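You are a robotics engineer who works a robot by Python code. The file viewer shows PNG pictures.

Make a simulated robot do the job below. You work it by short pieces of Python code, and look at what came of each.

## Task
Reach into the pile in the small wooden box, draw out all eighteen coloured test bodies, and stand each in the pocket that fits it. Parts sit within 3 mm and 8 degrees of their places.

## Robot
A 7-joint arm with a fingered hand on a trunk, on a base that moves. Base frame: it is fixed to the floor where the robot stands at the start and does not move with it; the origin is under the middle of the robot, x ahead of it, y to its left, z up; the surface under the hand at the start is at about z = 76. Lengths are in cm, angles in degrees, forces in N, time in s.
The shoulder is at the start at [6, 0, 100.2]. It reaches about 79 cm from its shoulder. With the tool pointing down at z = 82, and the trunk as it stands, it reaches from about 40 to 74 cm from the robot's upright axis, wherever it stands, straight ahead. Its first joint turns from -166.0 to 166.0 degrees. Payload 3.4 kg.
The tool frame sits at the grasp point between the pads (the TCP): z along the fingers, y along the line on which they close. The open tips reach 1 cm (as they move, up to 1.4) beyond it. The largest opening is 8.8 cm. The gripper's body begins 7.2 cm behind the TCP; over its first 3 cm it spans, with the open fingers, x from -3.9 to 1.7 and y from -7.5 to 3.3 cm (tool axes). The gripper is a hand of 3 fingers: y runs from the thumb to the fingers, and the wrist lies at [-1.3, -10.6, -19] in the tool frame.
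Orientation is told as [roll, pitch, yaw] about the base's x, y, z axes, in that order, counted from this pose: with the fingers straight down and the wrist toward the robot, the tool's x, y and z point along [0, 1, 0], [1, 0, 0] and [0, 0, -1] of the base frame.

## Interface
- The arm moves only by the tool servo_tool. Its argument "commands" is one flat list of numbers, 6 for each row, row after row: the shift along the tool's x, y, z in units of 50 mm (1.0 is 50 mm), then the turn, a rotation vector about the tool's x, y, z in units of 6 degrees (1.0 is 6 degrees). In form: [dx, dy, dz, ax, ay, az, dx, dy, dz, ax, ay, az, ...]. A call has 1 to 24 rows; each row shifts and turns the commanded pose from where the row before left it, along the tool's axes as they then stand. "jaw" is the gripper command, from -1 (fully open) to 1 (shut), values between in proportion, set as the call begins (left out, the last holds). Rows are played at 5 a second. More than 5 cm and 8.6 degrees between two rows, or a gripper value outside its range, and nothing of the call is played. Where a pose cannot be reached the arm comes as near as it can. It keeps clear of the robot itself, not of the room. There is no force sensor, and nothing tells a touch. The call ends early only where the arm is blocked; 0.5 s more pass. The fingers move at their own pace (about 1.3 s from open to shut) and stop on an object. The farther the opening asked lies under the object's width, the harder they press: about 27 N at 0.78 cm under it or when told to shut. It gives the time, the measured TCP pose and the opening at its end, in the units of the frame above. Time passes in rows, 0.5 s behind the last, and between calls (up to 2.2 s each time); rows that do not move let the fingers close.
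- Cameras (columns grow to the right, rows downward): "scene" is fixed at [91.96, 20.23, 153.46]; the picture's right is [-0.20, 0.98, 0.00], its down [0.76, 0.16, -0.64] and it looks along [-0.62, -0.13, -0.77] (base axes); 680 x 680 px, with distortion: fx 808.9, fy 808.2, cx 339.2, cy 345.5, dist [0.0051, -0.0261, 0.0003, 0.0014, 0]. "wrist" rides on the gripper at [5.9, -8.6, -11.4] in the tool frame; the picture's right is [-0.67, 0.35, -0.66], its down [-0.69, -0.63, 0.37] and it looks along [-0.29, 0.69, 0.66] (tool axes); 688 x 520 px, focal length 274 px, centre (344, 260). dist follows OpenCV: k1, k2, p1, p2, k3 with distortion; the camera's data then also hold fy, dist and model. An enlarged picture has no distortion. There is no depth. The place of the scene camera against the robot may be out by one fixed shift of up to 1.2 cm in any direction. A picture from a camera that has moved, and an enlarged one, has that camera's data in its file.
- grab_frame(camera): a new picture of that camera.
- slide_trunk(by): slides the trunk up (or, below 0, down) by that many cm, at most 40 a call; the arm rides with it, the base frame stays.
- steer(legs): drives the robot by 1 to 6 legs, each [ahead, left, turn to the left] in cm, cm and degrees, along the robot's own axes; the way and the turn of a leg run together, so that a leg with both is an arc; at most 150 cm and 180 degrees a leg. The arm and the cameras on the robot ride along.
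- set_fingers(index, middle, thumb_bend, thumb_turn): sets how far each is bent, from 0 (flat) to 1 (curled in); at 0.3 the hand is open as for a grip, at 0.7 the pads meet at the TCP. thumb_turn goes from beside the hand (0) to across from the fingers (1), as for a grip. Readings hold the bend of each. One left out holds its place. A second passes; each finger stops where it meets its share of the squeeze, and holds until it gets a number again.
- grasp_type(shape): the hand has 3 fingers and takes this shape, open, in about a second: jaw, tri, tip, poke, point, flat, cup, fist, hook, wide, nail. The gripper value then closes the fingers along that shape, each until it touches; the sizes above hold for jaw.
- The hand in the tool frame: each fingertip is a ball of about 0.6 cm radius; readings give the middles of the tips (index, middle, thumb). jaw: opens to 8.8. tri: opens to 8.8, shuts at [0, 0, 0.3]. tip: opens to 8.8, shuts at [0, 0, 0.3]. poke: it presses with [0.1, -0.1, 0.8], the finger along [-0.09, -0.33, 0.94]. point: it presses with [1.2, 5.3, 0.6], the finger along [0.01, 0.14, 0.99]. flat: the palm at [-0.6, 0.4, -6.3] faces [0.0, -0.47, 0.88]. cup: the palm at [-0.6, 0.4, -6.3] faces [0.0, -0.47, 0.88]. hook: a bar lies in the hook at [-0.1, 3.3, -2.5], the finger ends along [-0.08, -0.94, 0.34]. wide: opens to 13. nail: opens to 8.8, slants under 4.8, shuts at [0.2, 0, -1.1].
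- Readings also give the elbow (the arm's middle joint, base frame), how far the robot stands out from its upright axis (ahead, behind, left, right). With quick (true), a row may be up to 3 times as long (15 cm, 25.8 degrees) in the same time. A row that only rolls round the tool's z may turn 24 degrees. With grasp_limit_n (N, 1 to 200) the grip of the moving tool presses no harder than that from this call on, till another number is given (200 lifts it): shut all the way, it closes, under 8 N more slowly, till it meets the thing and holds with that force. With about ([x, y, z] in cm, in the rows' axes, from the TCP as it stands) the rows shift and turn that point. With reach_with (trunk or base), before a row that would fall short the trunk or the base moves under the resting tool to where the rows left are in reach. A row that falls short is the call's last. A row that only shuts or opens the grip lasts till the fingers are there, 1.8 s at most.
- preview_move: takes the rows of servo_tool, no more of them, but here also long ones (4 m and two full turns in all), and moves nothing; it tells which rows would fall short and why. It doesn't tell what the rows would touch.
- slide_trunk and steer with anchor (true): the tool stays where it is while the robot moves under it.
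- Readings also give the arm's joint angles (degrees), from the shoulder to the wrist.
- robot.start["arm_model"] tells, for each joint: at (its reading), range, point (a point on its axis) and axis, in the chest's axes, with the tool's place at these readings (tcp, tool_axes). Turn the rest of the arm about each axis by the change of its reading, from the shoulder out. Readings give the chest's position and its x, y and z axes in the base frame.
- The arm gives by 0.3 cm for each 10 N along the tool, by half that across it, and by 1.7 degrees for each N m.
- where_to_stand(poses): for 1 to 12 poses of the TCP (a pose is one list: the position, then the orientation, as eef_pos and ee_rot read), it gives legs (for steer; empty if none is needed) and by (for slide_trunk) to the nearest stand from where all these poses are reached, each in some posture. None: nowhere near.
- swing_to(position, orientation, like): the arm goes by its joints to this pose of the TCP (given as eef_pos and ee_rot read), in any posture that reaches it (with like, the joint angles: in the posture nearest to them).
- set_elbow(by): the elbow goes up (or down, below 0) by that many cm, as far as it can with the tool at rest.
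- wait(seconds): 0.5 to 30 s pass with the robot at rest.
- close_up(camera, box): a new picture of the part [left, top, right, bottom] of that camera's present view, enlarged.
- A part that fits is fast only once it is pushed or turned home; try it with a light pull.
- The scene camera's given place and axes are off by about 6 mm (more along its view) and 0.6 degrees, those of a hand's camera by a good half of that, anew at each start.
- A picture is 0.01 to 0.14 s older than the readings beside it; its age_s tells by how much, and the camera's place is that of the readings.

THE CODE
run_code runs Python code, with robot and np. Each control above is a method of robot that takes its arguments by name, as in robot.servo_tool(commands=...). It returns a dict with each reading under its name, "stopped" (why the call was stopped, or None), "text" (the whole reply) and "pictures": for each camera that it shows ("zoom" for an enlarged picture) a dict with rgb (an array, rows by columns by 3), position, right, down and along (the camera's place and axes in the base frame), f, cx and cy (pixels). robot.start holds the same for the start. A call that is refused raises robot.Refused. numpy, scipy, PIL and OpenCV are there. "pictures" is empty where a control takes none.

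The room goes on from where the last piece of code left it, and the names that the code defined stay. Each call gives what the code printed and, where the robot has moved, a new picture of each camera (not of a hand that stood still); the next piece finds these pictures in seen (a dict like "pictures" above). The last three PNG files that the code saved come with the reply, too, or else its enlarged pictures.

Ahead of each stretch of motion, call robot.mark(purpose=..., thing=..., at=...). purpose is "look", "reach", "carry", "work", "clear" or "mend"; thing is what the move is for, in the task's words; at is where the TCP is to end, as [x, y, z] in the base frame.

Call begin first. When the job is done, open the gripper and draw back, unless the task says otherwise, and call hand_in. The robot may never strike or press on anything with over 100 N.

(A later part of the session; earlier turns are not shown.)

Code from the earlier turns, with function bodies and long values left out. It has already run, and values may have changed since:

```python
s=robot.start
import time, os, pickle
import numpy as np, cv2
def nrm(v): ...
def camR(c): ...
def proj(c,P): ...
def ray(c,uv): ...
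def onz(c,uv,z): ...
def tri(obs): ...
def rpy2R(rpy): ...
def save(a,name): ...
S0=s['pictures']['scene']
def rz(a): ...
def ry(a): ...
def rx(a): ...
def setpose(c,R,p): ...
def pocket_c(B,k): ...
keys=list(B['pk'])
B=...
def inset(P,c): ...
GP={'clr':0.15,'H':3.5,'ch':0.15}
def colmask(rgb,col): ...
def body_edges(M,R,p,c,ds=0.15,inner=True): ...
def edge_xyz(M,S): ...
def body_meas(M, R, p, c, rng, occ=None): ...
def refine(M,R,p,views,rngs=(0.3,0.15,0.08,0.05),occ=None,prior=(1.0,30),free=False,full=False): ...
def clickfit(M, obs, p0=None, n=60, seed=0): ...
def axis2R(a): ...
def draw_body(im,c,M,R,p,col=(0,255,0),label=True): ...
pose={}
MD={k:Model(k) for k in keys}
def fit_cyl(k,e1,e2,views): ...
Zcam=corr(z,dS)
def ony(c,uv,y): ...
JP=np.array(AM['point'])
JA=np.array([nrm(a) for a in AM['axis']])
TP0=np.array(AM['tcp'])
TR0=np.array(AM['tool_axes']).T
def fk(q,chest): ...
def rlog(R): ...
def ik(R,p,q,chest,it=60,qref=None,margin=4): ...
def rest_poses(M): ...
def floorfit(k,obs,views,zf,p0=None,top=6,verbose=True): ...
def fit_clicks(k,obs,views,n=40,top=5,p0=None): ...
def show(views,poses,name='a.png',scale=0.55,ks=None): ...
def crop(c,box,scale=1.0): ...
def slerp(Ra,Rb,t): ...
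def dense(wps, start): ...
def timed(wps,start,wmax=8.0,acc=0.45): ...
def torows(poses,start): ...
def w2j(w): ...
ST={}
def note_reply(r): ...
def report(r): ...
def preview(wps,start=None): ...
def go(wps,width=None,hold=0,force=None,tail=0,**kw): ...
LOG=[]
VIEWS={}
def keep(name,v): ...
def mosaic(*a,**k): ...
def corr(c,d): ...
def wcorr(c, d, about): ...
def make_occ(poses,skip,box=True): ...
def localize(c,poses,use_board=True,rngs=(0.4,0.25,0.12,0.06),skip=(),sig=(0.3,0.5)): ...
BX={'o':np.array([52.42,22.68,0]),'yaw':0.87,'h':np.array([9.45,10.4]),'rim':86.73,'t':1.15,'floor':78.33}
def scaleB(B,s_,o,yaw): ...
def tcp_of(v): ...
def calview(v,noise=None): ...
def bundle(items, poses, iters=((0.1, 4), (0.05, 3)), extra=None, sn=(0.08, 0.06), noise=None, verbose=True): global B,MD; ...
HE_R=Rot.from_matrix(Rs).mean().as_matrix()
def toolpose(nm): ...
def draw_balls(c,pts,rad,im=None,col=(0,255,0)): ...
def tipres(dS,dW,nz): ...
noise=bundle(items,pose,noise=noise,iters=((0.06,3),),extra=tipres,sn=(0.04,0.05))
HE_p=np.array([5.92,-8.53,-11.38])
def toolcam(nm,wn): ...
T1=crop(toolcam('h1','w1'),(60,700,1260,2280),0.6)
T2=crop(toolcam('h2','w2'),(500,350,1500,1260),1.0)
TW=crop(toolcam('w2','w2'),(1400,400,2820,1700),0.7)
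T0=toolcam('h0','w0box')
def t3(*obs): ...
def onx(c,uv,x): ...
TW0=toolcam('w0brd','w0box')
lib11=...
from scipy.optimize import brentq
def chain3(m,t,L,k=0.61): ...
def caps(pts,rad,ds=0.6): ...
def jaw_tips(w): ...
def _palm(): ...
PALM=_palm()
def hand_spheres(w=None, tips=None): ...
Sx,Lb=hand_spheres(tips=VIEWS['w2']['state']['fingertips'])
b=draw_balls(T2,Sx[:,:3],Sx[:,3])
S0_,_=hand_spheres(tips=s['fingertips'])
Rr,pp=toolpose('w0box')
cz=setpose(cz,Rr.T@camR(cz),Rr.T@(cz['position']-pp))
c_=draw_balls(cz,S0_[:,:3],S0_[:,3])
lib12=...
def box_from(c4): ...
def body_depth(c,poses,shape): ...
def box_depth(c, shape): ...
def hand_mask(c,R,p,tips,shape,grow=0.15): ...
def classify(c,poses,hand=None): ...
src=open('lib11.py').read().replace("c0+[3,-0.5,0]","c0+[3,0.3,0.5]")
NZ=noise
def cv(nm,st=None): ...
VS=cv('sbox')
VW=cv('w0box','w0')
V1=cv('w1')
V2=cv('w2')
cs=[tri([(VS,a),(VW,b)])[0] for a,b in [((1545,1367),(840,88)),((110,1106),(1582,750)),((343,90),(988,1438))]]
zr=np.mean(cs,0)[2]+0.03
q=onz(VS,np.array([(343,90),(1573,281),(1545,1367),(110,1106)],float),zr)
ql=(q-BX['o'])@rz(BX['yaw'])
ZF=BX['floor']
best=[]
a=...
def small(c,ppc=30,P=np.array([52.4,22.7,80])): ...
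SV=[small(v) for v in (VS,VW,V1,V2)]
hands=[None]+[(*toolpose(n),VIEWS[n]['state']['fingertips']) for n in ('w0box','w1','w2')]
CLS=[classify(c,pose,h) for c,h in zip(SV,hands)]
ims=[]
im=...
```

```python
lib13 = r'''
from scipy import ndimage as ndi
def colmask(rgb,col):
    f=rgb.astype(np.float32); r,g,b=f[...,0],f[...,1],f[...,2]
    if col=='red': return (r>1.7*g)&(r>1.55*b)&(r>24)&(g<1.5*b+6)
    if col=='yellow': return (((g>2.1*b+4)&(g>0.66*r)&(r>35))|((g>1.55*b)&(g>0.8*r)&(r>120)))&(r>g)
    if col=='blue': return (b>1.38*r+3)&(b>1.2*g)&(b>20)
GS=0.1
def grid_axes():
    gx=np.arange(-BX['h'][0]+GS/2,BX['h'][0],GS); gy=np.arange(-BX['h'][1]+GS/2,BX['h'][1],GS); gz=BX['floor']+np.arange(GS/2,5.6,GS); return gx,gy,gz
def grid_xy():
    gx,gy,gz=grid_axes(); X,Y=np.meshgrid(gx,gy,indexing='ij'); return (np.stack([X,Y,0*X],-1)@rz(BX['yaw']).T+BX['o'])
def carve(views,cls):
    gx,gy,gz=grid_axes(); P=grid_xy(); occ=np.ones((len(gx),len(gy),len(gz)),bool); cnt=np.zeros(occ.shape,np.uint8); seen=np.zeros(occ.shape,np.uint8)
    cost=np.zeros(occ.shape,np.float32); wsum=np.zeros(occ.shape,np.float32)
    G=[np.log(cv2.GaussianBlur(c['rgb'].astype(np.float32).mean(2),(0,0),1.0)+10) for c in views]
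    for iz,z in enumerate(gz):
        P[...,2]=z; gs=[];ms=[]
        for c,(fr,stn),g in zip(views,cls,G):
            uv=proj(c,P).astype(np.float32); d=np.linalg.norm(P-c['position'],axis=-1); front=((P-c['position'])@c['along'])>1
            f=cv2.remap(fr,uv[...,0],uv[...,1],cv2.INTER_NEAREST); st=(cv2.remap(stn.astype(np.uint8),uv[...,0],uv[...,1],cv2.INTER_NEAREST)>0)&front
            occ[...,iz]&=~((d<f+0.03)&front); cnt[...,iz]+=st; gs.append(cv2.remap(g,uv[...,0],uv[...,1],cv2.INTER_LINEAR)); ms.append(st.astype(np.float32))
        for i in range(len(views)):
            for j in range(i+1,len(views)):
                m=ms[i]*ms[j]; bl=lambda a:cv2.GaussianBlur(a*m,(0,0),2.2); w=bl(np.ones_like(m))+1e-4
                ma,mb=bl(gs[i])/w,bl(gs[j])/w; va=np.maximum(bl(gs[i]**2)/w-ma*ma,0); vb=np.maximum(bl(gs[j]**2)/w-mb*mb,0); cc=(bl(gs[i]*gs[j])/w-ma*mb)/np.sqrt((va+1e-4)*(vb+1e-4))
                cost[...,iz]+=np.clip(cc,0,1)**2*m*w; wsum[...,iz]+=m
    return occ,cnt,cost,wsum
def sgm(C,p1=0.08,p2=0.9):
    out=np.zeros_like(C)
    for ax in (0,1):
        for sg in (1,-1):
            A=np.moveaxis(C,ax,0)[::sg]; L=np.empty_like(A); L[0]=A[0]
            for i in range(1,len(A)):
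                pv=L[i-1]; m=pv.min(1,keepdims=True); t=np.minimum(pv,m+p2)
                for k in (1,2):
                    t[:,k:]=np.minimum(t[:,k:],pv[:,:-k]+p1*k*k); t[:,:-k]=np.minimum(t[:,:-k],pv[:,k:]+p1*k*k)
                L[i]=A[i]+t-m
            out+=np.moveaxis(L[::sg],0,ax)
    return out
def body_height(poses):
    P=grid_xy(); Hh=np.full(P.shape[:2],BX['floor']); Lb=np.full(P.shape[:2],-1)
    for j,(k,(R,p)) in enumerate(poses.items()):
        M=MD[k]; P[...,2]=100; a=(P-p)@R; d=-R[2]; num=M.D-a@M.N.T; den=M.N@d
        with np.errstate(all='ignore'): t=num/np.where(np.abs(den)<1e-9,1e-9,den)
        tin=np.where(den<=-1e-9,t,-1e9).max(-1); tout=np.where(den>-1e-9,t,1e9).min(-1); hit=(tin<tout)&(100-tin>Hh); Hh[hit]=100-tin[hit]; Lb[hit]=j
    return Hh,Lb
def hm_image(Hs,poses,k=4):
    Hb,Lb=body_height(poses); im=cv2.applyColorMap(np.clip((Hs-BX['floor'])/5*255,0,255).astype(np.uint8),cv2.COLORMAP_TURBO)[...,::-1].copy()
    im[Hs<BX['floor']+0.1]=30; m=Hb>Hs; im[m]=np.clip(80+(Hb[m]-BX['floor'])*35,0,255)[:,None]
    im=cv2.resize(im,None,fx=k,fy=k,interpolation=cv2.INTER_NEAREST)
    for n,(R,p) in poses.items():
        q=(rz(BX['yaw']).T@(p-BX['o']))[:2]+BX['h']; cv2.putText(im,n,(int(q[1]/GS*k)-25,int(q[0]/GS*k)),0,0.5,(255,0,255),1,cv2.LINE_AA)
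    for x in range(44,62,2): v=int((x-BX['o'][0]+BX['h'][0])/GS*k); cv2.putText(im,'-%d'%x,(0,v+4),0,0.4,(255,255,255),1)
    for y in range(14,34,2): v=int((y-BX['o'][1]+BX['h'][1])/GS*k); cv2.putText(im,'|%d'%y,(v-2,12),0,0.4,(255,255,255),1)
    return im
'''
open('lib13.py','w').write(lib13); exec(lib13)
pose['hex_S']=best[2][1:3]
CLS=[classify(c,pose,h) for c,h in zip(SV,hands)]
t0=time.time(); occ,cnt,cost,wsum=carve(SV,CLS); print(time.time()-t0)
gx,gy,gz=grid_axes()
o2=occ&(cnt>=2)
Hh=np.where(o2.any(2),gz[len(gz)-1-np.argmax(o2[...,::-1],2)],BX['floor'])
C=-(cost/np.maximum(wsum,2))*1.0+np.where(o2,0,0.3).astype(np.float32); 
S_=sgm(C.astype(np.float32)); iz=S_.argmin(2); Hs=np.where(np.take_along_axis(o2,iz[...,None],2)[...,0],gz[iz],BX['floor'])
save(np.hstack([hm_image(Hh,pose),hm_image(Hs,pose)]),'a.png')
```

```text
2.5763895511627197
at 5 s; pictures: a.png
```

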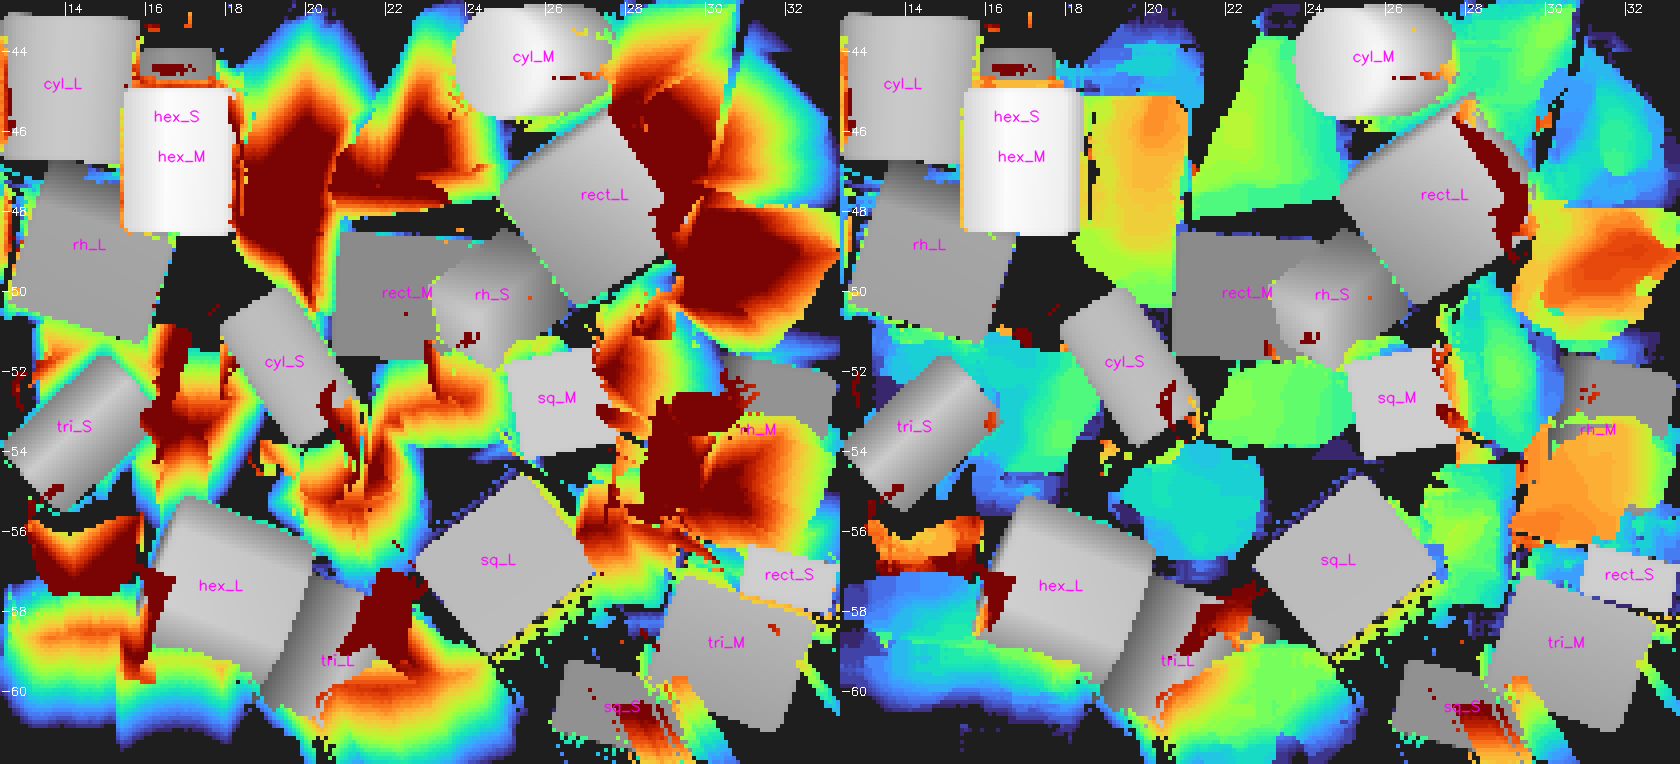

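```python
lib14 = r'''
def stone_map(views,cls,poses,zmax=None,hp=0.035):
    occ,cnt,cost,wsum=carve(views,cls); gx,gy,gz=grid_axes(); o2=occ&(cnt>=2)
    if zmax is not None: o2&=gz[None,None]<zmax[...,None]
    C=-(cost/np.maximum(wsum,2))+np.where(o2,0,0.3)+hp*(gz-BX['floor'])
    iz=sgm(C.astype(np.float32)).argmin(2); Hs=np.where(np.take_along_axis(o2,iz[...,None],2)[...,0],gz[iz],BX['floor'])
    Hs=ndi.grey_opening(ndi.grey_closing(ndi.grey_opening(Hs,size=(2,2)),size=(3,3)),size=(6,6)); return Hs
def stone_sdf(Hs):
    gx,gy,gz=grid_axes(); gz2=BX['floor']+np.arange(GS/2,8,GS); occ=gz2[None,None]<Hs[...,None]
    return (ndi.distance_transform_edt(~occ)*GS-ndi.distance_transform_edt(occ)*GS-np.where(occ,-GS/2,GS/2)).astype(np.float32)
def d_stones(P,SD):
    q=(P-BX['o'])@rz(BX['yaw']); idx=np.stack([(q[...,0]+BX['h'][0])/GS-0.5,(q[...,1]+BX['h'][1])/GS-0.5,(q[...,2]-BX['floor'])/GS-0.5],0)
    cl=np.stack([np.clip(idx[i],0,SD.shape[i]-1) for i in range(3)],0); ex=np.linalg.norm(idx-cl,axis=0)*GS
    d=ndi.map_coordinates(SD,cl.reshape(3,-1),order=1).reshape(P.shape[:-1]); return np.where(ex>0,np.hypot(np.maximum(d,0),ex),d)
def d_prism(P,M,R,p):
    a=(P-p)@R; out=np.linalg.norm(a,axis=-1)-3.0; near=out<3.5
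    if near.any():
        a=a[near]; q=a[:,:2]
        if M.shape=='cyl': d2=np.linalg.norm(q,axis=1)-np.linalg.norm(M.P[0])*0.99
        else:
            A=M.P; E=np.roll(A,-1,0)-A; w=q[:,None]-A; t=np.clip((w*E).sum(-1)/(E*E).sum(-1),0,1); d2=np.linalg.norm(w-t[...,None]*E,axis=-1).min(1)
            ins=((E[:,0]*w[...,1]-E[:,1]*w[...,0])>0).all(1); d2=np.where(ins,-d2,d2)
        dz=np.abs(a[:,2])-M.H/2; out[near]=np.hypot(np.maximum(d2,0),np.maximum(dz,0))+np.minimum(np.maximum(d2,dz),0)
    return out
def d_aabb(q,lo,hi):
    d=np.maximum(np.array(lo)-q,q-np.array(hi)); return np.linalg.norm(np.maximum(d,0),axis=-1)+np.minimum(d.max(-1),0)
def d_fixed(P):
    q=(P-BX['o'])@rz(BX['yaw']); hx,hy=BX['h']; t=1.2; r=BX['rim']; a=np.abs(q); a[...,2]=q[...,2]
    d=np.minimum(d_aabb(a,[hx,-1,70],[hx+t,hy+t,r]),d_aabb(a,[-1,hy,70],[hx+t,hy+t,r]))
    d=np.minimum(d,d_aabb(a,[-1,-1,70],[hx+t,hy+t,BX['floor']]))
    b=(P-B['o'])@rz(B['yaw']); d=np.minimum(d,d_aabb(b,[-12.8,-15,-8],[12.8,15.1,0]))
    d=np.minimum(d,np.where(P[...,0]>28,P[...,2]-77.4,9)); d=np.minimum(d,np.where(P[...,0]<40,36.5,38.0)-P[...,1])
    return d
def surf_pts(M,ds=0.3):
    out=[]
    for j,(a,b) in enumerate(M.E):
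        L=np.linalg.norm(M.V[a]-M.V[b]); out+=[M.V[a]+(M.V[b]-M.V[a])*t for t in np.linspace(0,1,max(2,int(L/ds)+1))[:-1]]
    for i in range(M.n):
        a,b=M.P[i],M.P[(i+1)%M.n]; L=np.linalg.norm(b-a)
        for t in np.linspace(0,1,int(L/0.5)+2)[1:-1]:
            for z in np.linspace(-M.H/2+0.4,M.H/2-0.4,6): out.append(np.r_[a+(b-a)*t,z])
    for z in (-M.H/2,M.H/2):
        out.append([0,0,z]); out+=[np.r_[q*0.5,z] for q in M.P]
    return np.array(out)
'''
open('lib14.py','w').write(lib14); exec(lib14)
P=grid_xy(); X,Y=P[...,0],P[...,1]
zmax=np.full(X.shape,82.9)
zmax[(X>55.3)&(Y<20)]=81.0; zmax[(X>56.5)&(Y>20)&(Y<28)]=81.2; zmax[(X>58.3)&(Y>25.8)]=78; zmax[(X<52)&(X>44)&(Y>26)&(Y<29.5)]=81.2; zmax[(X>51)&(X<54.5)&(Y<29.7)]=81.3; zmax[(X<45)&(Y<18)]=78
Hs=stone_map(SV,CLS,pose,zmax); SD=stone_sdf(Hs)
save(hm_image(Hs,pose),'a.png')
for k in pose:
    Pk=surf_pts(MD[k])@pose[k][0].T+pose[k][1]
    print(k,'floor %.2f'%(Pk[:,2].min()-ZF),{j:round(float(d_prism(Pk,MD[j],*pose[j]).min()),2) for j in pose if j!=k and d_prism(Pk,MD[j],*pose[j]).min()<0.3})
```

```text
sq_M floor -0.00 {'rh_S': 0.04, 'sq_L': 0.27}
rh_S floor 0.02 {'sq_M': 0.06, 'rect_L': 0.01, 'rect_M': -0.19}
tri_S floor 1.43 {}
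hex_M floor 1.98 {'rh_L': 0.07, 'cyl_L': 0.2, 'hex_S': -0.14}
rect_L floor 0.02 {'rh_S': 0.12, 'cyl_M': 0.11}
hex_L floor 0.02 {'tri_L': 0.03}
sq_L floor 0.01 {}
rh_L floor -0.01 {'hex_M': 0.08, 'cyl_L': -0.08, 'hex_S': 0.01}
rect_M floor 0.01 {'rh_S': -0.18, 'cyl_S': 0.17}
tri_L floor -0.04 {'hex_L': 0.06}
tri_M floor 0.02 {'rect_S': 0.02, 'sq_S': 0.11}
rect_S floor 0.00 {'tri_M': 0.03}
rh_M floor -0.02 {}
cyl_S floor 1.06 {'rect_M': 0.15}
cyl_M floor 0.39 {'rect_L': 0.06}
cyl_L floor -0.01 {'hex_M': 0.22, 'rh_L': -0.03, 'hex_S': -0.07}
sq_S floor 0.01 {'tri_M': 0.01}
hex_S floor -0.19 {'hex_M': -0.22, 'rh_L': 0.02, 'cyl_L': -0.12}
at 5 s; pictures: a.png
```

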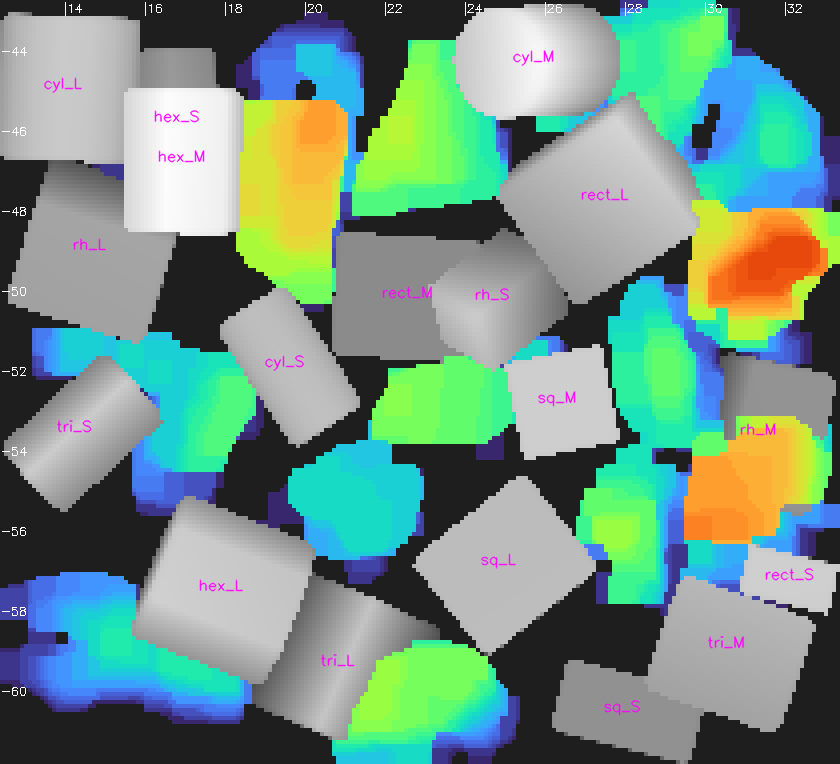

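```python
lib15 = r'''
DEPTH=1.4
def seat(k,sym=0):
    c=pocket_c(B,k); return rz(B['yaw'])@(MD[k].sym[sym] if isinstance(sym,(int,np.integer)) else sym),c+[0,0,MD[k].H/2-DEPTH]
_HS={}
def HS(w,mode='jaw'):
    key=(round(w,2),mode)
    if key not in _HS: _HS[key]=hand_spheres(w) if mode=='jaw' else tip_spheres(w)
    return _HS[key]
def clearance(Rs,ps,S,Lb,others,SD=None,parts=False):
    # Rs (N,3,3), ps (N,3)
    P=np.einsum('nij,sj->nsi',Rs,S[:,:3])+ps[:,None]; r=S[:,3]
    df=(d_fixed(P)-r-np.where(Lb==4,0.25,0.0)).min(1); db=np.full(len(Rs),9.0); ds=db.copy()
    low=(P[...,2]-r)<84.5; Pl=P[low]; rl=np.broadcast_to(r+np.where(Lb==4,0.25,0.0),low.shape)[low]
    if len(Pl):
        d=np.full(len(Pl),9.0); lo,hi=Pl.min(0)-6,Pl.max(0)+6
        for k,(R,p) in others.items():
            if (p>lo).all() and (p<hi).all(): d=np.minimum(d,d_prism(Pl,MD[k],R,p)-rl)
        A=np.full(low.shape,9.0); A[low]=d; db=A.min(1)
        if SD is not None: A[low]=d_stones(Pl,SD)-rl; ds=A.min(1)
    return np.stack([df,db,ds],1) if parts else np.minimum(np.minimum(df,db),ds+0.05)
def closings(M):
    # closing direction, centre and width in the section, for a grip on the sides
    out=[]
    if M.shape=='cyl':
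        for a in np.arange(0,360,11.25): out.append((np.array([np.cos(np.radians(a)),np.sin(np.radians(a)),0]),None))
        return out
    for i in range(M.n):
        if M.shape=='tri':
            t=nrm(np.r_[M.P[(i+1)%3]-M.P[i],0]); out+=[(t,i),(-t,i)]
        else: out.append((M.N[2+M.n+i].copy(),i))
    return out
def contacts(M,Rt,ot,mode='jaw'):
    # where each tip meets the body when closing; tool pose in the body's frame. Returns tip y, contact point, normal
    T=(jaw_tips(0) if mode=='jaw' else tip_tips(0)); ys=np.arange(3.2,-0.6,-0.02); out=[]
    for j in ((0,1,2) if mode=='jaw' else (0,2)):
        sg=-1 if j==2 else 1; P=ot+Rt@np.array([T[j,0],0,T[j,2]])+np.outer(sg*ys,Rt[:,1]); d=d_prism(P,M,np.eye(3),np.zeros(3))-0.6
        if d.min()>0: return None
        i=np.argmax(d<=0); c=P[i]; g=d_prism(c+np.vstack([np.eye(3),-np.eye(3)])*0.01,M,np.eye(3),np.zeros(3)); n=nrm(g[:3]-g[3:]); out.append((sg*ys[i],c-0.6*n,n))
    return out
def face_margin(M,c,n,want):
    # distance from the contact to the rim of the face that it is meant for (negative: beyond it)
    mz=M.H/2-0.15-abs(c[2])
    if M.shape=='cyl': return min(mz,0.6-np.linalg.norm(np.cross(n,want))*0.9)
    i=int(np.argmax(M.N[2+M.n:2+2*M.n]@want)); a,b=M.P[i],M.P[(i+1)%M.n]; L=np.linalg.norm(b-a); u=(c[:2]+0.6*n[:2]-a)@(b-a)/L
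    return min(mz,u,L-u)
_GC={}
def body_grasps(k,mode='jaw',betas=range(-70,71,5),hs=(0.6,0.9,1.2,1.5,1.8)):
    key=(k,mode,tuple(betas),tuple(hs))
    if key in _GC: return _GC[key]
    M=MD[k]; base=[]; cl=closings(M); reps=[0] if M.shape in('cyl','sq','hex') else [0,1]
    xm=-0.1 if mode=='jaw' else 0.0
    for ci in reps:
        c,i=cl[ci]; lat=np.cross(c,[0,0,1.])
        if M.shape=='tri':
            ap=np.r_[M.P[(i+2)%3],0]; r_=np.linalg.norm(ap); offs=[nrm(ap)*(r_*f+0.3) for f in (-0.15,0.1,0.3)]; wf=nrm(c*0.866+nrm(ap)*0.5); wt=nrm(-c*0.866+nrm(ap)*0.5)
        else:
            offs=[lat*f for f in ((0,) if M.shape in('cyl','hex') else (-0.25,0,0.25) if M.shape=='rh' else (-0.8,-0.4,0,0.4,0.8))]; wf,wt=c,-c
        for be in betas:
            Rt=np.stack([np.cross(c,[0,0,-1.]),c,[0,0,-1.]],1)@ry(be)
            for h in hs:
                for of in offs:
                    ot=of+[0,0,M.H/2-h]-Rt@np.array([xm,0,0.25]); ct=contacts(M,Rt,ot,mode)
                    if ct is None: continue
                    mf=min(face_margin(M,x[1],x[2],wf) for x in ct[:-1]); mt=face_margin(M,ct[-1][1],ct[-1][2],wt); mg=min(mf+(0.15 if M.shape in('hex',) else 0),mt)
                    if mg<0.08: continue
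                    yf=max(x[0] for x in ct[:-1]); yt=ct[-1][0]; mid=(yf+yt)/2
                    base.append(dict(Rt=Rt,ot=ot+Rt[:,1]*mid,w=yf-yt-1.2,beta=be,h=h,mg=mg,mode=mode,off=float(np.linalg.norm(of))))
    syms=M.sym if M.shape!='cyl' else [f@rz(a) for f in (np.eye(3),rx(180)) for a in np.arange(0,360,11.25)]
    out=[dict(g,Rt=s_@g['Rt'],ot=s_@g['ot'],up=s_[:,2],base=g,bi=bi) for bi,g in enumerate(base) for s_ in syms]
    _GC[key]=(base,out); return base,out
def pick_eval(k,G,Rb,pb,others,SD,gap=0.3,thr=0.0):
    Rs=np.array([Rb@g['Rt'] for g in G]); ps=np.array([Rb@g['ot']+pb for g in G]); ws=np.round((np.array([g['w'] for g in G])+2*gap)/0.1)*0.1
    cl=np.full(len(G),-9.0); ok=Rs[:,2,2]<-0.42
    y=Rs[:,:,1]; d1=np.array([0,0,1.])-y*y[:,2:3]; d1/=np.maximum(np.linalg.norm(d1,axis=1,keepdims=True),1e-6)
    for w in np.unique(ws[ok]):
        idx=np.where(ok&(ws==w))[0]; S,Lb=HS(w,G[0]['mode']); cur=np.full(len(idx),9.0)
        for t in (0,0.5,1.0,1.6,2.4):
            al=cur>thr-0.3
            if not al.any(): break
            j=idx[al]; cur[al]=np.minimum(cur[al],clearance(Rs[j],ps[j]+d1[j]*t,S,Lb,others,SD))
        cl[idx]=cur
    return Rs,ps,cl,d1
def place_options(k,g,placed,gap=0.3,yaws=None):
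    # tool poses with the body seated, and the least lift at which the opened hand is free
    M=MD[k]; b=g['base']; syms=M.sym[:M.k] if M.shape!='cyl' else [rz(a) for a in np.arange(0,360,15)]
    Rs=[];ps=[]
    for s_ in syms: Rb,pb=seat(k,s_); Rs.append(Rb@b['Rt']); ps.append(Rb@b['ot']+pb)
    Rs,ps=np.array(Rs),np.array(ps); S,Lb=HS(round((b['w']+2*gap)/0.1)*0.1,g['mode']); lift=np.full(len(Rs),9.0); cl=np.full(len(Rs),-9.0)
    for l in (0.9,0.6,0.3,0.1):
        c=clearance(Rs,ps+[0,0,l],S,Lb,placed); m=c>0.2; lift[m]=l; cl[m]=c[m]
    return [(Rs[i],ps[i],lift[i],cl[i]) for i in range(len(Rs)) if lift[i]<2]
def lift_block(k,Rb,pb,others,SD):
    Pk=surf_pts(MD[k])@Rb.T+pb; out={}
    for j,(R,p) in others.items():
        if np.linalg.norm((p-pb)[:2])>6: continue
        d0=d_prism(Pk,MD[j],R,p).min(); d=min(d_prism(Pk+[0,0,t],MD[j],R,p).min() for t in (0.4,0.8,1.3,2,3))
        if d<min(d0,0)-0.08: out[j]=round(float(d),2)
    return out
'''
open('lib15.py','w').write(lib15); exec(lib15)
t0=time.time()
for k in keys:
    base,G=body_grasps(k); oth={j:pose[j] for j in pose if j!=k}
    Rs,ps,cl,d1=pick_eval(k,G,*pose[k],oth,SD); Rs,ps,cl0,d1=pick_eval(k,G,*pose[k],{},SD)
    be=np.abs([g['beta'] for g in G])
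    f=lambda c:(int((c>0.05).sum()),int(be[c>0.05].min()) if (c>0.05).any() else None,round(float(c.max()),2))
    print(k,len(base),len(G),'now',f(cl),'alone',f(cl0),lift_block(k,*pose[k],oth,SD),round(time.time()-t0))
```

```text
rect_S 361 1444 now (0, None, -0.65) alone (0, None, -0.08) {} 4
sq_L 552 4416 now (5, 65, 0.34) alone (5, 65, 0.36) {} 6
rh_M 308 1232 now (0, None, -1.36) alone (0, None, -1.36) {} 7
tri_M 626 3756 now (0, None, -1.03) alone (0, None, -0.76) {} 9
rh_L 484 1936 now (0, None, -1.32) alone (0, None, -0.81) {'hex_M': -0.95, 'hex_S': -0.21} 11
hex_M 136 1632 now (0, None, -1.1) alone (0, None, -1.02) {} 12
rect_L 876 3504 now (0, None, -0.65) alone (6, 55, 0.31) {} 15
hex_S 61 732 now (0, None, -1.54) alone (0, None, -1.34) {'hex_M': -1.15} 15
rh_S 196 784 now (0, None, -0.84) alone (0, None, -0.29) {'rect_L': -0.23} 17
hex_L 136 1632 now (0, None, -1.12) alone (0, None, -0.99) {} 17
tri_S 495 2970 now (26, 50, 0.42) alone (42, 40, 0.64) {} 19
rect_M 674 2696 now (0, None, -0.93) alone (0, None, -0.93) {'rh_S': -0.65} 22
sq_S 190 1520 now (0, None, -1.31) alone (0, None, -1.31) {'tri_M': -0.2} 24
sq_M 372 2976 now (28, 0, 0.38) alone (136, 0, 0.71) {} 26
tri_L 695 4170 now (0, None, -1.13) alone (0, None, -0.47) {'hex_L': -0.33} 28
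cyl_L 125 8000 now (0, None, -1.17) alone (0, None, -1.04) {'hex_M': -0.22} 28
cyl_S 125 8000 now (0, None, -0.19) alone (0, None, -0.1) {} 30
cyl_M 125 8000 now (0, None, -0.43) alone (0, None, -0.43) {} 31
at 5 s; pictures: none, as the robot has not moved
```

```python
lib16 = r'''
def tip_tips(w):
    h=w/2+0.6; return np.array([[0.1,h,0.25],[-0.92,1.5,-3.0],[0.04,-h-0.04,0.26]])
def tip_spheres(w):
    return hand_spheres(tips=tip_tips(w))
_EC={}
def end_grasps(k,mode='jaw'):
    if (k,mode) in _EC: return _EC[(k,mode)]
    M=MD[k]; out=[]; xm=-0.2 if mode=='jaw' else 0.07; Q=inset(M.P,0.15); E=np.roll(Q,-1,0)-Q; Nn=np.c_[-E[:,1],E[:,0]]/np.linalg.norm(E,axis=1)[:,None]
    T=jaw_tips(0) if mode=='jaw' else tip_tips(0)[[0,2]]
    for sg in (1,-1):
        for a in np.arange(0,360,15):
            z=np.array([np.cos(np.radians(a)),np.sin(np.radians(a)),0]); y=np.array([0,0,sg*1.]); Rt=np.stack([np.cross(y,z),y,z],1)
            for u in (-0.9,-0.45,0,0.45,0.9):
                for v in (0,0.3,0.6,0.9,1.2):
                    ot=Rt@np.array([u-xm,0,-v-0.25]); c=(ot+(T*[1,0,1])@Rt.T)[:,:2]; mg=(((c[:,None]-Q)*Nn).sum(-1)).min()
                    if mg>0.1: out.append(dict(Rt=Rt,ot=ot,w=M.H,beta=999,h=0,mg=mg,mode=mode,off=np.hypot(u,v)))
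    _EC[(k,mode)]=out; return out
BET=tuple(range(-90,91,5))
def all_grasps(k,mode): return body_grasps(k,mode,BET)[1]+end_grasps(k,mode)
'''
open('lib16.py','w').write(lib16); exec(lib16)
def survey(rem,modes=('jaw','tip'),gap=0.2,thr=0.0,ks=None):
    res={}
    for k in (ks or rem):
        oth={j:pose[j] for j in rem if j!=k}; line=k.ljust(7)
        for mode in modes:
            G=all_grasps(k,mode); Rs,ps,cl,d1=pick_eval(k,G,*pose[k],oth,SD,gap=gap,thr=thr); be=np.abs([g['beta'] for g in G]); mg=np.array([g['mg'] for g in G])
            res[k,mode]=(G,Rs,ps,cl,d1)
            f=lambda m:('%5.2f'%cl[m&(mg>0.2)].max()) if (m&(mg>0.2)).any() else '  -  '
            line+=' | %s b<=45 %s b<=60 %s b<=75 %s b<=90 %s end %s'%(mode,f(be<=45),f(be<=60),f(be<=75),f(be<=90),f(be>900))
        print(line,lift_block(k,*pose[k],oth,SD))
    return res
t0=time.time(); RES=survey(list(pose)); print(time.time()-t0)
```

```text
sq_M    | jaw b<=45  0.38 b<=60  0.38 b<=75  0.38 b<=90  0.38 end -9.00 | tip b<=45  0.46 b<=60  0.46 b<=75  0.46 b<=90  0.46 end -9.00 {}
rh_S    | jaw b<=45 -1.06 b<=60 -1.06 b<=75 -1.06 b<=90 -1.06 end   -   | tip b<=45 -0.68 b<=60 -0.68 b<=75 -0.68 b<=90 -0.68 end -1.13 {'rect_L': -0.23}
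tri_S   | jaw b<=45  0.03 b<=60  0.47 b<=75  0.47 b<=90  0.47 end   -   | tip b<=45  0.14 b<=60  0.48 b<=75  0.48 b<=90  0.48 end -0.47 {}
hex_M   | jaw b<=45 -1.04 b<=60 -1.04 b<=75 -1.04 b<=90 -1.04 end -0.43 | tip b<=45 -1.31 b<=60 -1.31 b<=75 -1.03 b<=90 -0.76 end -0.39 {}
rect_L  | jaw b<=45 -1.29 b<=60 -0.59 b<=75 -0.55 b<=90 -0.38 end -0.56 | tip b<=45 -1.35 b<=60 -0.20 b<=75 -0.15 b<=90 -0.15 end -0.43 {}
hex_L   | jaw b<=45 -1.41 b<=60 -1.17 b<=75 -1.17 b<=90 -1.16 end -0.18 | tip b<=45 -1.27 b<=60 -1.02 b<=75 -1.02 b<=90 -1.02 end -0.14 {}
sq_L    | jaw b<=45 -1.13 b<=60 -0.59 b<=75  0.37 b<=90  0.37 end -0.43 | tip b<=45 -1.06 b<=60 -0.54 b<=75  0.32 b<=90  0.32 end -0.08 {}
rh_L    | jaw b<=45 -1.37 b<=60 -1.29 b<=75 -1.08 b<=90 -1.08 end -1.20 | tip b<=45 -1.31 b<=60 -1.24 b<=75 -1.17 b<=90 -1.17 end -1.15 {'hex_M': -0.95, 'hex_S': -0.21}
rect_M  | jaw b<=45 -1.50 b<=60 -1.09 b<=75 -0.84 b<=90 -0.84 end -1.07 | tip b<=45 -1.16 b<=60 -0.96 b<=75 -0.90 b<=90 -0.84 end -0.91 {'rh_S': -0.65}
tri_L   | jaw b<=45 -1.26 b<=60 -1.13 b<=75 -1.13 b<=90 -1.11 end -0.93 | tip b<=45 -1.22 b<=60 -0.92 b<=75 -0.92 b<=90 -0.92 end -0.80 {'hex_L': -0.33}
tri_M   | jaw b<=45 -1.10 b<=60 -1.10 b<=75 -1.10 b<=90 -1.10 end -1.38 | tip b<=45 -1.08 b<=60 -1.00 b<=75 -1.00 b<=90 -1.00 end -1.21 {}
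rect_S  | jaw b<=45 -0.65 b<=60 -0.65 b<=75 -0.65 b<=90 -0.65 end -9.00 | tip b<=45 -0.36 b<=60 -0.36 b<=75 -0.36 b<=90 -0.36 end -9.00 {}
rh_M    | jaw b<=45 -2.14 b<=60 -1.55 b<=75 -1.27 b<=90 -1.22 end -1.17 | tip b<=45 -2.02 b<=60 -1.48 b<=75 -1.24 b<=90 -1.20 end -0.99 {}
cyl_S   | jaw b<=45 -0.66 b<=60 -0.14 b<=75 -0.14 b<=90 -0.14 end   -   | tip b<=45 -0.46 b<=60 -0.19 b<=75 -0.13 b<=90 -0.13 end  0.22 {}
cyl_M   | jaw b<=45 -0.44 b<=60 -0.44 b<=75 -0.44 b<=90 -0.44 end -1.62 | tip b<=45 -0.31 b<=60 -0.31 b<=75 -0.31 b<=90 -0.31 end -1.41 {}
cyl_L   | jaw b<=45 -1.24 b<=60 -1.24 b<=75 -1.15 b<=90 -0.92 end -1.21 | tip b<=45 -1.17 b<=60 -1.17 b<=75 -1.10 b<=90 -0.82 end -1.17 {'hex_M': -0.22}
sq_S    | jaw b<=45 -1.34 b<=60 -1.32 b<=75 -1.32 b<=90 -1.15 end -1.42 | tip b<=45 -1.30 b<=60 -1.30 b<=75 -1.28 b<=90 -1.12 end -0.67 {'tri_M': -0.2}
hex_S   | jaw b<=45   -   b<=60 -1.49 b<=75 -1.46 b<=90 -1.44 end -1.38 | tip b<=45 -1.53 b<=60 -1.37 b<=75 -1.24 b<=90 -1.20 end -1.32 {'hex_M': -1.15}
64.56111025810242
at 5 s; pictures: none, as the robot has not moved
```

```python
lib17 = r'''
def section_table(M,phi):
    # ball of 0.6 coming along -c at side offset u: centre y, normal angle (towards +u)
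    c=np.array([np.cos(phi),np.sin(phi)]); l=np.array([-c[1],c[0]]); us=np.arange(-3,3.001,0.02)
    Pp=M.P if M.shape!='cyl' else np.linalg.norm(M.P[0])*0.99*np.c_[np.cos(np.arange(96)*np.pi/48),np.sin(np.arange(96)*np.pi/48)]
    Q=np.c_[Pp@l,Pp@c]; E=np.roll(Q,-1,0)-Q; t=np.linspace(0,1,120 if M.shape!='cyl' else 3)[:-1]; S=(Q[:,None]+E[:,None]*t[None,:,None]).reshape(-1,2)
    du=us[:,None]-S[:,0]; out=[]
    for sg in (1,-1):
        y=np.where(np.abs(du)<0.6,sg*S[:,1]+np.sqrt(np.maximum(0.36-du**2,0)),-9); j=y.argmax(1); yy=y[np.arange(len(us)),j]; d=du[np.arange(len(us)),j]
        out.append((yy,np.where(yy>-8,np.arcsin(np.clip(d/0.6,-1,1)),np.pi/2)))
    return us,out
def tipsx(mode):
    T=jaw_tips(0) if mode=='jaw' else tip_tips(0)[[0,0,2]]; return T[:,0],T[:,2]
_GS={}
def grasp_set(k,mode):
    if (k,mode) in _GS: return _GS[k,mode]
    M=MD[k]; tx,tz=tipsx(mode); xm=-0.1 if mode=='jaw' else tx.mean(); per=360/M.k; A={n:[] for n in('Rt','ot','w','al','mg','beta','h','up','off')}
    phis=[0.0] if M.shape=='cyl' else sorted(set(np.round(list(np.arange(0,per,7.5))+[np.degrees(np.arctan2(n[1],n[0]))%per for n in M.N[2+M.n:2+2*M.n]],2)))
    psi=np.radians(np.arange(-180,180,5.0)); U,Z,PS=[a.ravel() for a in np.meshgrid(np.arange(-1.5,1.51,0.15),np.array([-1.3,-1.05,-0.75,-0.4,0,0.4,0.75,1.05,1.3]),psi,indexing='ij')]
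    for ph in phis:
        ph_=np.radians(ph); us,(tf,tt)=section_table(M,ph_); c=np.array([np.cos(ph_),np.sin(ph_),0]); l=np.array([-c[1],c[0],0])
        zt=-np.cos(PS)[:,None]*np.array([0,0,1.])+np.sin(PS)[:,None]*l; xt=np.cross(c,zt)
        ot=U[:,None]*l+Z[:,None]*np.array([0,0,1.])-xm*xt-0.25*zt
        tp=[ot+tx[j]*xt+tz[j]*zt for j in range(3)]; u=[p@l for p in tp]; mg=M.H/2-0.15-np.max([np.abs(p[:,2]) for p in tp],0); al=np.zeros(len(U))
        for e in (-0.12,0.12,0):
            y=[np.interp(u[j]+e,us,(tt if j==2 else tf)[0]) for j in range(3)]; a=[np.interp(u[j]+e,us,(tt if j==2 else tf)[1]) for j in range(3)]
            cu=[u[j]+e-0.6*np.sin(a[j]) for j in range(3)]; cy=[y[j]-0.6*np.cos(a[j]) for j in range(3)]
            line=np.arctan2((0.6*cu[0]+0.4*cu[1])-cu[2],np.maximum(0.6*cy[0]+0.4*cy[1]+cy[2],1e-3))
            ae=np.maximum(np.maximum(np.abs(a[0]-line),np.abs(a[1]-line)),np.abs(a[2]+line)); ae=np.maximum(ae,np.abs(line)); ae[np.min(y,0)<-8]=2; al=np.maximum(al,ae)
        yf=np.maximum(y[0],y[1]); w=yf+y[2]-1.2; ok=(np.degrees(al)<34)&(mg>0.15)&(w>0.8); ot=ot+np.outer((yf-y[2])/2,c)
        up=np.where(zt[:,2]<-1e-6,1,np.where(zt[:,2]>1e-6,-1,np.where(Z>=0,1,-1))); Rt=np.stack([xt,np.broadcast_to(c,xt.shape),zt],2)
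        beta=np.degrees(np.arctan2(xt[:,2]*up,-zt[:,2]*up))   # > 0: the camera's side is up when the body stands
        for n,v in (('Rt',Rt),('ot',ot),('w',w),('al',np.degrees(al)),('mg',mg),('beta',beta),('h',M.H/2-Z*up),('up',up),('off',np.abs(U))): A[n].append(v[ok])
    A={n:np.concatenate(v) for n,v in A.items()}; sy=M.sym[:M.k] if M.shape!='cyl' else [rz(a) for a in np.arange(0,360,7.5)]
    G={n:np.concatenate([v]*len(sy)) for n,v in A.items()}; G['Rt']=np.concatenate([s_@A['Rt'] for s_ in sy]); G['ot']=np.concatenate([A['ot']@s_.T for s_ in sy])
    E=end_grasps(k,mode)
    if E:
        add=dict(Rt=np.array([g['Rt'] for g in E]),ot=np.array([g['ot'] for g in E]),w=np.full(len(E),M.H),al=np.zeros(len(E)),mg=np.array([g['mg'] for g in E]),beta=np.full(len(E),999.),h=np.zeros(len(E)),up=np.ones(len(E),int),off=np.array([g['off'] for g in E]))
        G={n:np.concatenate([G[n],add[n]]) for n in G}
    _GS[k,mode]=G; return G
def sub(G,m): return {n:v[m] for n,v in G.items()}
def pick_set(k,mode,Rb,pb,others,SD,gap=0.2,thr=-0.3,nmax=5000,sel=None):
    G=grasp_set(k,mode); ok=(G['Rt'][:,:,2]@Rb[2])<-0.42
    if sel is not None: ok&=sel(G)
    G=sub(G,ok); G['R']=Rb@G['Rt']; G['p']=G['ot']@Rb.T+pb; G['wo']=np.round((G['w']+2*gap)/0.1)*0.1; G['cl']=np.full(len(G['w']),9.0)
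    y=G['R'][:,:,1]; d1=np.array([0,0,1.])-y*y[:,2:3]; G['d1']=d1/np.maximum(np.linalg.norm(d1,axis=1,keepdims=True),1e-6)
    for stage in range(5):
        for w in np.unique(G['wo']):
            S,Lb=HS(w,mode); j=np.where(G['wo']==w)[0]; t=0
            if stage==0: m=np.array([np.where(Lb==i)[0][-1] for i in ((0,1,2) if mode=='jaw' else (0,2))])
            elif stage==1: m=np.r_[np.where(Lb<4)[0][::3],np.where(Lb==4)[0][::5],len(S)-8]
            else: m=np.arange(len(S)) if stage==2 else np.where(Lb<4)[0]; t=(0,0,0,0.7,1.6)[stage]
            G['cl'][j]=np.minimum(G['cl'][j],clearance(G['R'][j],G['p'][j]+G['d1'][j]*t,S[m],Lb[m],others,SD))
        G=sub(G,G['cl']>thr)
        if stage==1 and len(G['w'])>nmax:
            c=-np.minimum(G['cl'],0.35)*3+G['al']/40+np.minimum(np.abs(G['beta']),100)/60+np.random.RandomState(0).rand(len(G['w']))*1.0; G=sub(G,np.argsort(c)[:nmax])
        if len(G['w'])==0: break
    return G
def survey(rem,modes=('jaw','tip'),gap=0.2,thr=-0.35,ks=None,show_=True):
    res={}
    for k in (ks or rem):
        oth={j:pose[j] for j in rem if j!=k}; line=k.ljust(7)
        for mode in modes:
            G=res[k,mode]=pick_set(k,mode,*pose[k],oth,SD,gap=gap,thr=thr); be=np.abs(G['beta'])
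            def f(m):
                g=lambda m:('%4.1f'%G['cl'][m].max()) if m.any() else '  - '
                return g(m&(G['al']<21))+'/'+g(m)
            line+=' |%s 45:%s 60:%s 90:%s end:%s'%(mode,f(be<=45.1),f(be<=60.1),f(be<=90.1),f(be>900)[:4])
        res[k,'blk']=lift_block(k,*pose[k],oth,SD)
        if show_: print(line,res[k,'blk'] or '')
    return res
'''
open('lib17.py','w').write(lib17); exec(lib17)
t0=time.time(); rem=[k for k in pose if k!='sq_M']; RES=survey(rem); print(time.time()-t0,{k:len(v['w']) for k,v in _GS.items() if k[1]=='jaw'})
```

```text
rh_S    |jaw 45:  - /  -  60:  - /  -  90:-0.3/-0.2 end:  -  |tip 45: 0.3/ 0.4 60: 0.3/ 0.4 90: 0.3/ 0.4 end:  -  {'rect_L': -0.23}
tri_S   |jaw 45:  - /-0.2 60:  - / 0.4 90:  - / 0.4 end:  -  |tip 45:  - / 0.2 60:-0.3/ 0.6 90:-0.3/ 0.6 end:  -  
hex_M   |jaw 45:  - /-0.1 60:-0.2/ 0.4 90:-0.1/ 0.9 end:  -  |tip 45:  - / 1.0 60:-0.2/ 1.0 90:-0.1/ 1.0 end:  -  
rect_L  |jaw 45:  - /  -  60:-0.1/-0.1 90: 0.0/ 0.1 end:  -  |tip 45:  - /  -  60:-0.0/ 0.1 90: 0.1/ 0.1 end:-0.1 
hex_L   |jaw 45:  - /  -  60:-0.1/ 0.7 90:-0.1/ 1.0 end:-0.2 |tip 45:  - /-0.3 60:-0.1/ 0.9 90:-0.0/ 1.1 end:-0.1 
sq_L    |jaw 45:  - /  -  60: 0.3/ 0.4 90: 0.7/ 0.8 end:-0.2 |tip 45:  - /  -  60: 0.5/ 0.5 90: 0.8/ 0.9 end: 0.2 
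rh_L    |jaw 45:  - /  -  60:  - /  -  90:  - /  -  end:  -  |tip 45:  - /  -  60:  - /  -  90:  - /  -  end:  -  {'hex_M': -0.95, 'hex_S': -0.21}
rect_M  |jaw 45:  - /  -  60:  - /  -  90:  - /  -  end:  -  |tip 45:  - /  -  60:  - /  -  90:  - /  -  end:  -  {'rh_S': -0.65}
tri_L   |jaw 45:  - /  -  60:  - /  -  90:  - /  -  end:  -  |tip 45:  - /  -  60:  - /  -  90:  - /-0.2 end:  -  {'hex_L': -0.33}
tri_M   |jaw 45:  - /  -  60:  - /  -  90:  - /  -  end:  -  |tip 45:  - /  -  60:  - /  -  90:  - /  -  end:  -  
rect_S  |jaw 45:  - /  -  60:  - /  -  90:  - /  -  end:  -  |tip 45:-0.3/-0.3 60:-0.3/-0.3 90:-0.3/-0.3 end:  -  
rh_M    |jaw 45:  - /  -  60:  - /  -  90:  - /  -  end:  -  |tip 45:  - /  -  60:  - /  -  90:  - /  -  end:  -  
cyl_S   |jaw 45:  - /  -  60:-0.2/ 0.0 90: 0.0/ 0.4 end:-0.2 |tip 45: 0.0/ 0.3 60: 0.2/ 0.5 90: 0.2/ 0.5 end: 0.3 
cyl_M   |jaw 45:  - /-0.2 60:  - /-0.2 90:  - /-0.2 end:  -  |tip 45: 0.2/ 0.4 60: 0.2/ 0.4 90: 0.2/ 0.4 end:  -  
cyl_L   |jaw 45:  - /  -  60:  - /  -  90:  - /  -  end:  -  |tip 45:  - /  -  60:  - /  -  90:  - /  -  end:  -  {'hex_M': -0.22}
sq_S    |jaw 45:  - /  -  60:  - /  -  90:  - /  -  end:  -  |tip 45:  - /  -  60:  - /  -  90:  - /  -  end:  -  {'tri_M': -0.2}
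hex_S   |jaw 45:  - /  -  60:  - /  -  90:  - /  -  end:  -  |tip 45:  - /  -  60:  - /  -  90:  - /  -  end:  -  {'hex_M': -1.15}
47.424988746643066 {('rh_S', 'jaw'): 50364, ('tri_S', 'jaw'): 29376, ('hex_M', 'jaw'): 133260, ('rect_L', 'jaw'): 145532, ('hex_L', 'jaw'): 181008, ('sq_L', 'jaw'): 172288, ('rh_L', 'jaw'): 115952, ('rect_M', 'jaw'): 108160, ('tri_L', 'jaw'): 54408, ('tri_M', 'jaw'): 40344, ('rect_S', 'jaw'): 67880, ('rh_M', 'jaw'): 83688, ('cyl_S', 'jaw'): 73440, ('cyl_M', 'jaw'): 136656, ('cyl_L', 'jaw'): 189616, ('sq_S', 'jaw'): 83040, ('hex_S', 'jaw'): 73632}
at 5 s; pictures: none, as the robot has not moved
```

```python
lib18 = r'''
def note_reply(r):
    ST['r']={k:v for k,v in r.items() if k!='pictures'}
    ST['meas']=(rpy2R(r['ee_rot']),np.array(r['eef_pos'],float)); ST['q']=np.array(r['joint angles']); ST['chest']=np.array(r['chest position'])
    pic=r.get('pictures') or {}
    if 'wrist' in pic: ST['act']=tcp_of(pic['wrist']); ST['pics']={k:dict(v,cam=k) for k,v in pic.items()}
    LOG.append((ST['r'],ST.get('cmd'),ST.get('act')))
def report(r):
    R,p=ST['act']; Rc,pc=ST['cmd']
    print('t',r['time'],r['stopped'] or '','at',p.round(2),r['ee_rot'],'w',r['width'],'| act-cmd',np.round(p-pc,2),np.round(np.degrees(rlog(R@Rc.T)),2),'q',np.round(r['joint angles']).astype(int).tolist(),'chest',r['chest position'][2])
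def tocmd(R,p):
    # the command that should give this real pose, by the present offset
    Ra,pa=ST['act']; Rc,pc=ST['cmd']; return (Rc@Ra.T)@R,np.asarray(p)+pc-pa
def W(R,p,v,b=0): return (*tocmd(R,p),v,b)
def mark(purpose,thing,at): robot.mark(purpose=purpose,thing=thing,at=[round(float(v),2) for v in at])
NAME={k:'%s %s test body'%({'S':'red','M':'yellow','L':'blue'}[k[-1]],{'sq':'square','rect':'rectangular','rh':'rhombic','tri':'triangular','hex':'hexagonal','cyl':'round'}[k[:-2]]) for k in B['pk']}
'''
open('lib18.py','w').write(lib18); exec(lib18)
ST['act']=toolpose('w2')
Rb,pb=pose['sq_M']; yaw=np.degrees(np.arctan2(Rb[1,0],Rb[0,0]))%90+90; Rg=rpy2R([0,0,yaw]); oth={j:pose[j] for j in pose if j!='sq_M'}
for h in (0.55,0.7,0.85):
    pg=np.r_[pb[:2],pb[2]+1.8-h]-Rg@np.array([-0.15,0,0.25]); print(h,pg,clearance(Rg[None],pg[None],*HS(3.3),oth,SD,parts=True))
pg=np.r_[pb[:2],pb[2]+1.8-0.65]-Rg@np.array([-0.15,0,0.25])
mark('reach',NAME['sq_M'],pg)
r=go([W(Rg,pg+[0,0,2],3.0),W(Rg,pg,1.0)],width=3.3)
```

```text
0.55 [52.58 26.41 81.65] [[1.75 0.49 0.35]]
0.7 [52.58 26.41 81.5 ] [[1.75 0.5  0.2 ]]
0.85 [52.58 26.41 81.35] [[1.75 0.52 0.05]]
5 rows t 6.4  at [52.98 26.28 90.19] [-0.2, 0.0, 102.2] w 3.3 | act-cmd [ 0.51 -0.09  8.53] [-0.17  0.49  0.25] q [-10, 56, 13, 62, 29, 62, -99] chest 100.14
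at 6 s; pictures: scene, wrist
```

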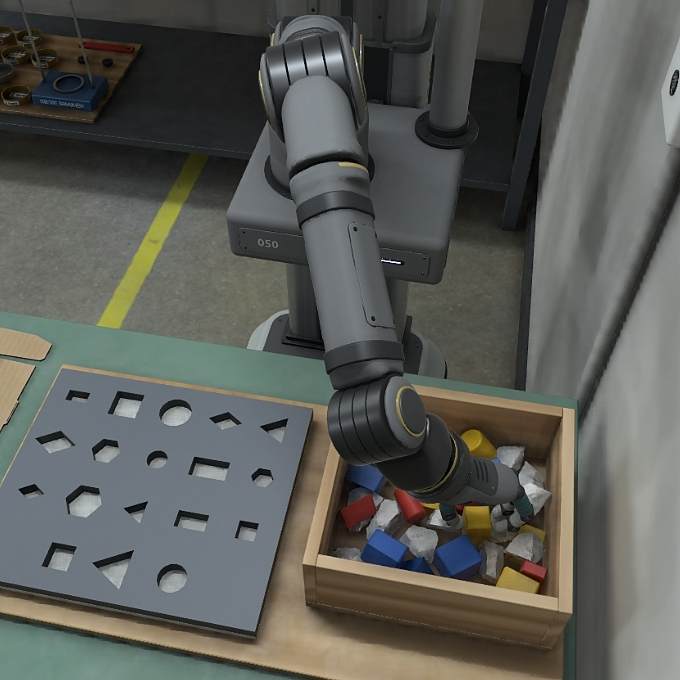

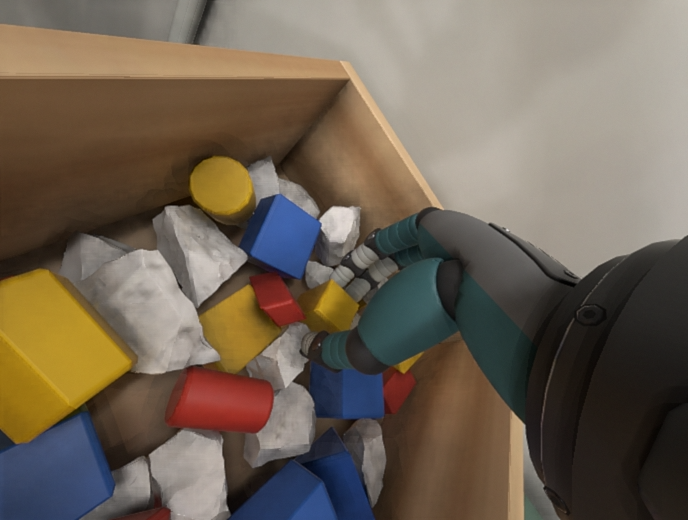

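```python
print(r.keys(), r['pictures'])
lib19 = r'''
def note_reply(r):
    ST['r']={k:v for k,v in r.items() if k!='pictures'}
    ST['meas']=(rpy2R(r['ee_rot']),np.array(r['eef_pos'],float)); ST['q']=np.array(r['joint angles']); ST['chest']=np.array(r['chest position'])
    pic=robot.grab_frame(camera='wrist')['pictures']['wrist']; ST['act']=tcp_of(pic); ST['wpic']=dict(pic,cam='wrist')
    LOG.append((ST['r'],ST.get('cmd'),ST.get('act')))
def around(cam,P,rad,k=6.0):
    # sharp view of what lies within rad of the point(s)
    c=calview(ST['wpic'] if cam=='wrist' else dict(S0,cam='scene')); P=np.atleast_2d(P)
    Q=(P[:,None]+rad*np.array([[1,0,0],[-1,0,0],[0,1,0],[0,-1,0],[0,0,1],[0,0,-1],[.7,.7,0],[.7,-.7,0],[-.7,.7,0],[-.7,-.7,0]])).reshape(-1,3); Q=Q[((Q-c['position'])@c['along'])>2]
    uv=proj(c,Q); v=mosaic(cam,[*uv.min(0),*uv.max(0)],k); v['state']=dict(ST['r']); v['cmdpose']=ST['cmd']; return v
'''
open('lib19.py','w').write(lib19); exec(lib19)
note_reply(r); report(r); print(r['fingertips'], pg)
v=around('wrist',pb+[0,0,1],3.0); c=calview(v); R_,p_=ST['act']
tp=np.array(r['fingertips'])@R_.T+p_; im=draw_balls(c,tp,0.6); draw_body(im,c,MD['sq_M'],*pose['sq_M']); draw_body(im,c,MD['rh_S'],*pose['rh_S']); save(im,'a.png')
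print((tp-pb)@Rb)
```

```text
dict_keys(['stopped', 'text', 'time', 'eef_pos', 'ee_rot', 'width', 'shape', 'bend', 'fingertips', 'joint angles', 'elbow', "joints allow a turn about the tool's z of", 'trunk travel left (down, up)', 'robot x, y, heading', 'stands out', 'chest position', 'chest axes', 'pictures']) {}
t 6.4  at [52.67 26.38 81.55] [-0.2, 0.0, 102.2] w 3.3 | act-cmd [ 0.2   0.01 -0.11] [-0.09 -0.03  0.27] q [-10, 56, 13, 62, 29, 62, -99] chest 100.14
[[0.42, 2.21, 0.29], [-0.9, 2.22, 0.26], [0.0, -2.33, 0.15]] [52.58 26.41 81.55]
[[ 0.5  -2.16  1.1 ]
 [-0.82 -2.18  1.13]
 [ 0.06  2.37  1.26]]
at 6 s; pictures: a.png
```

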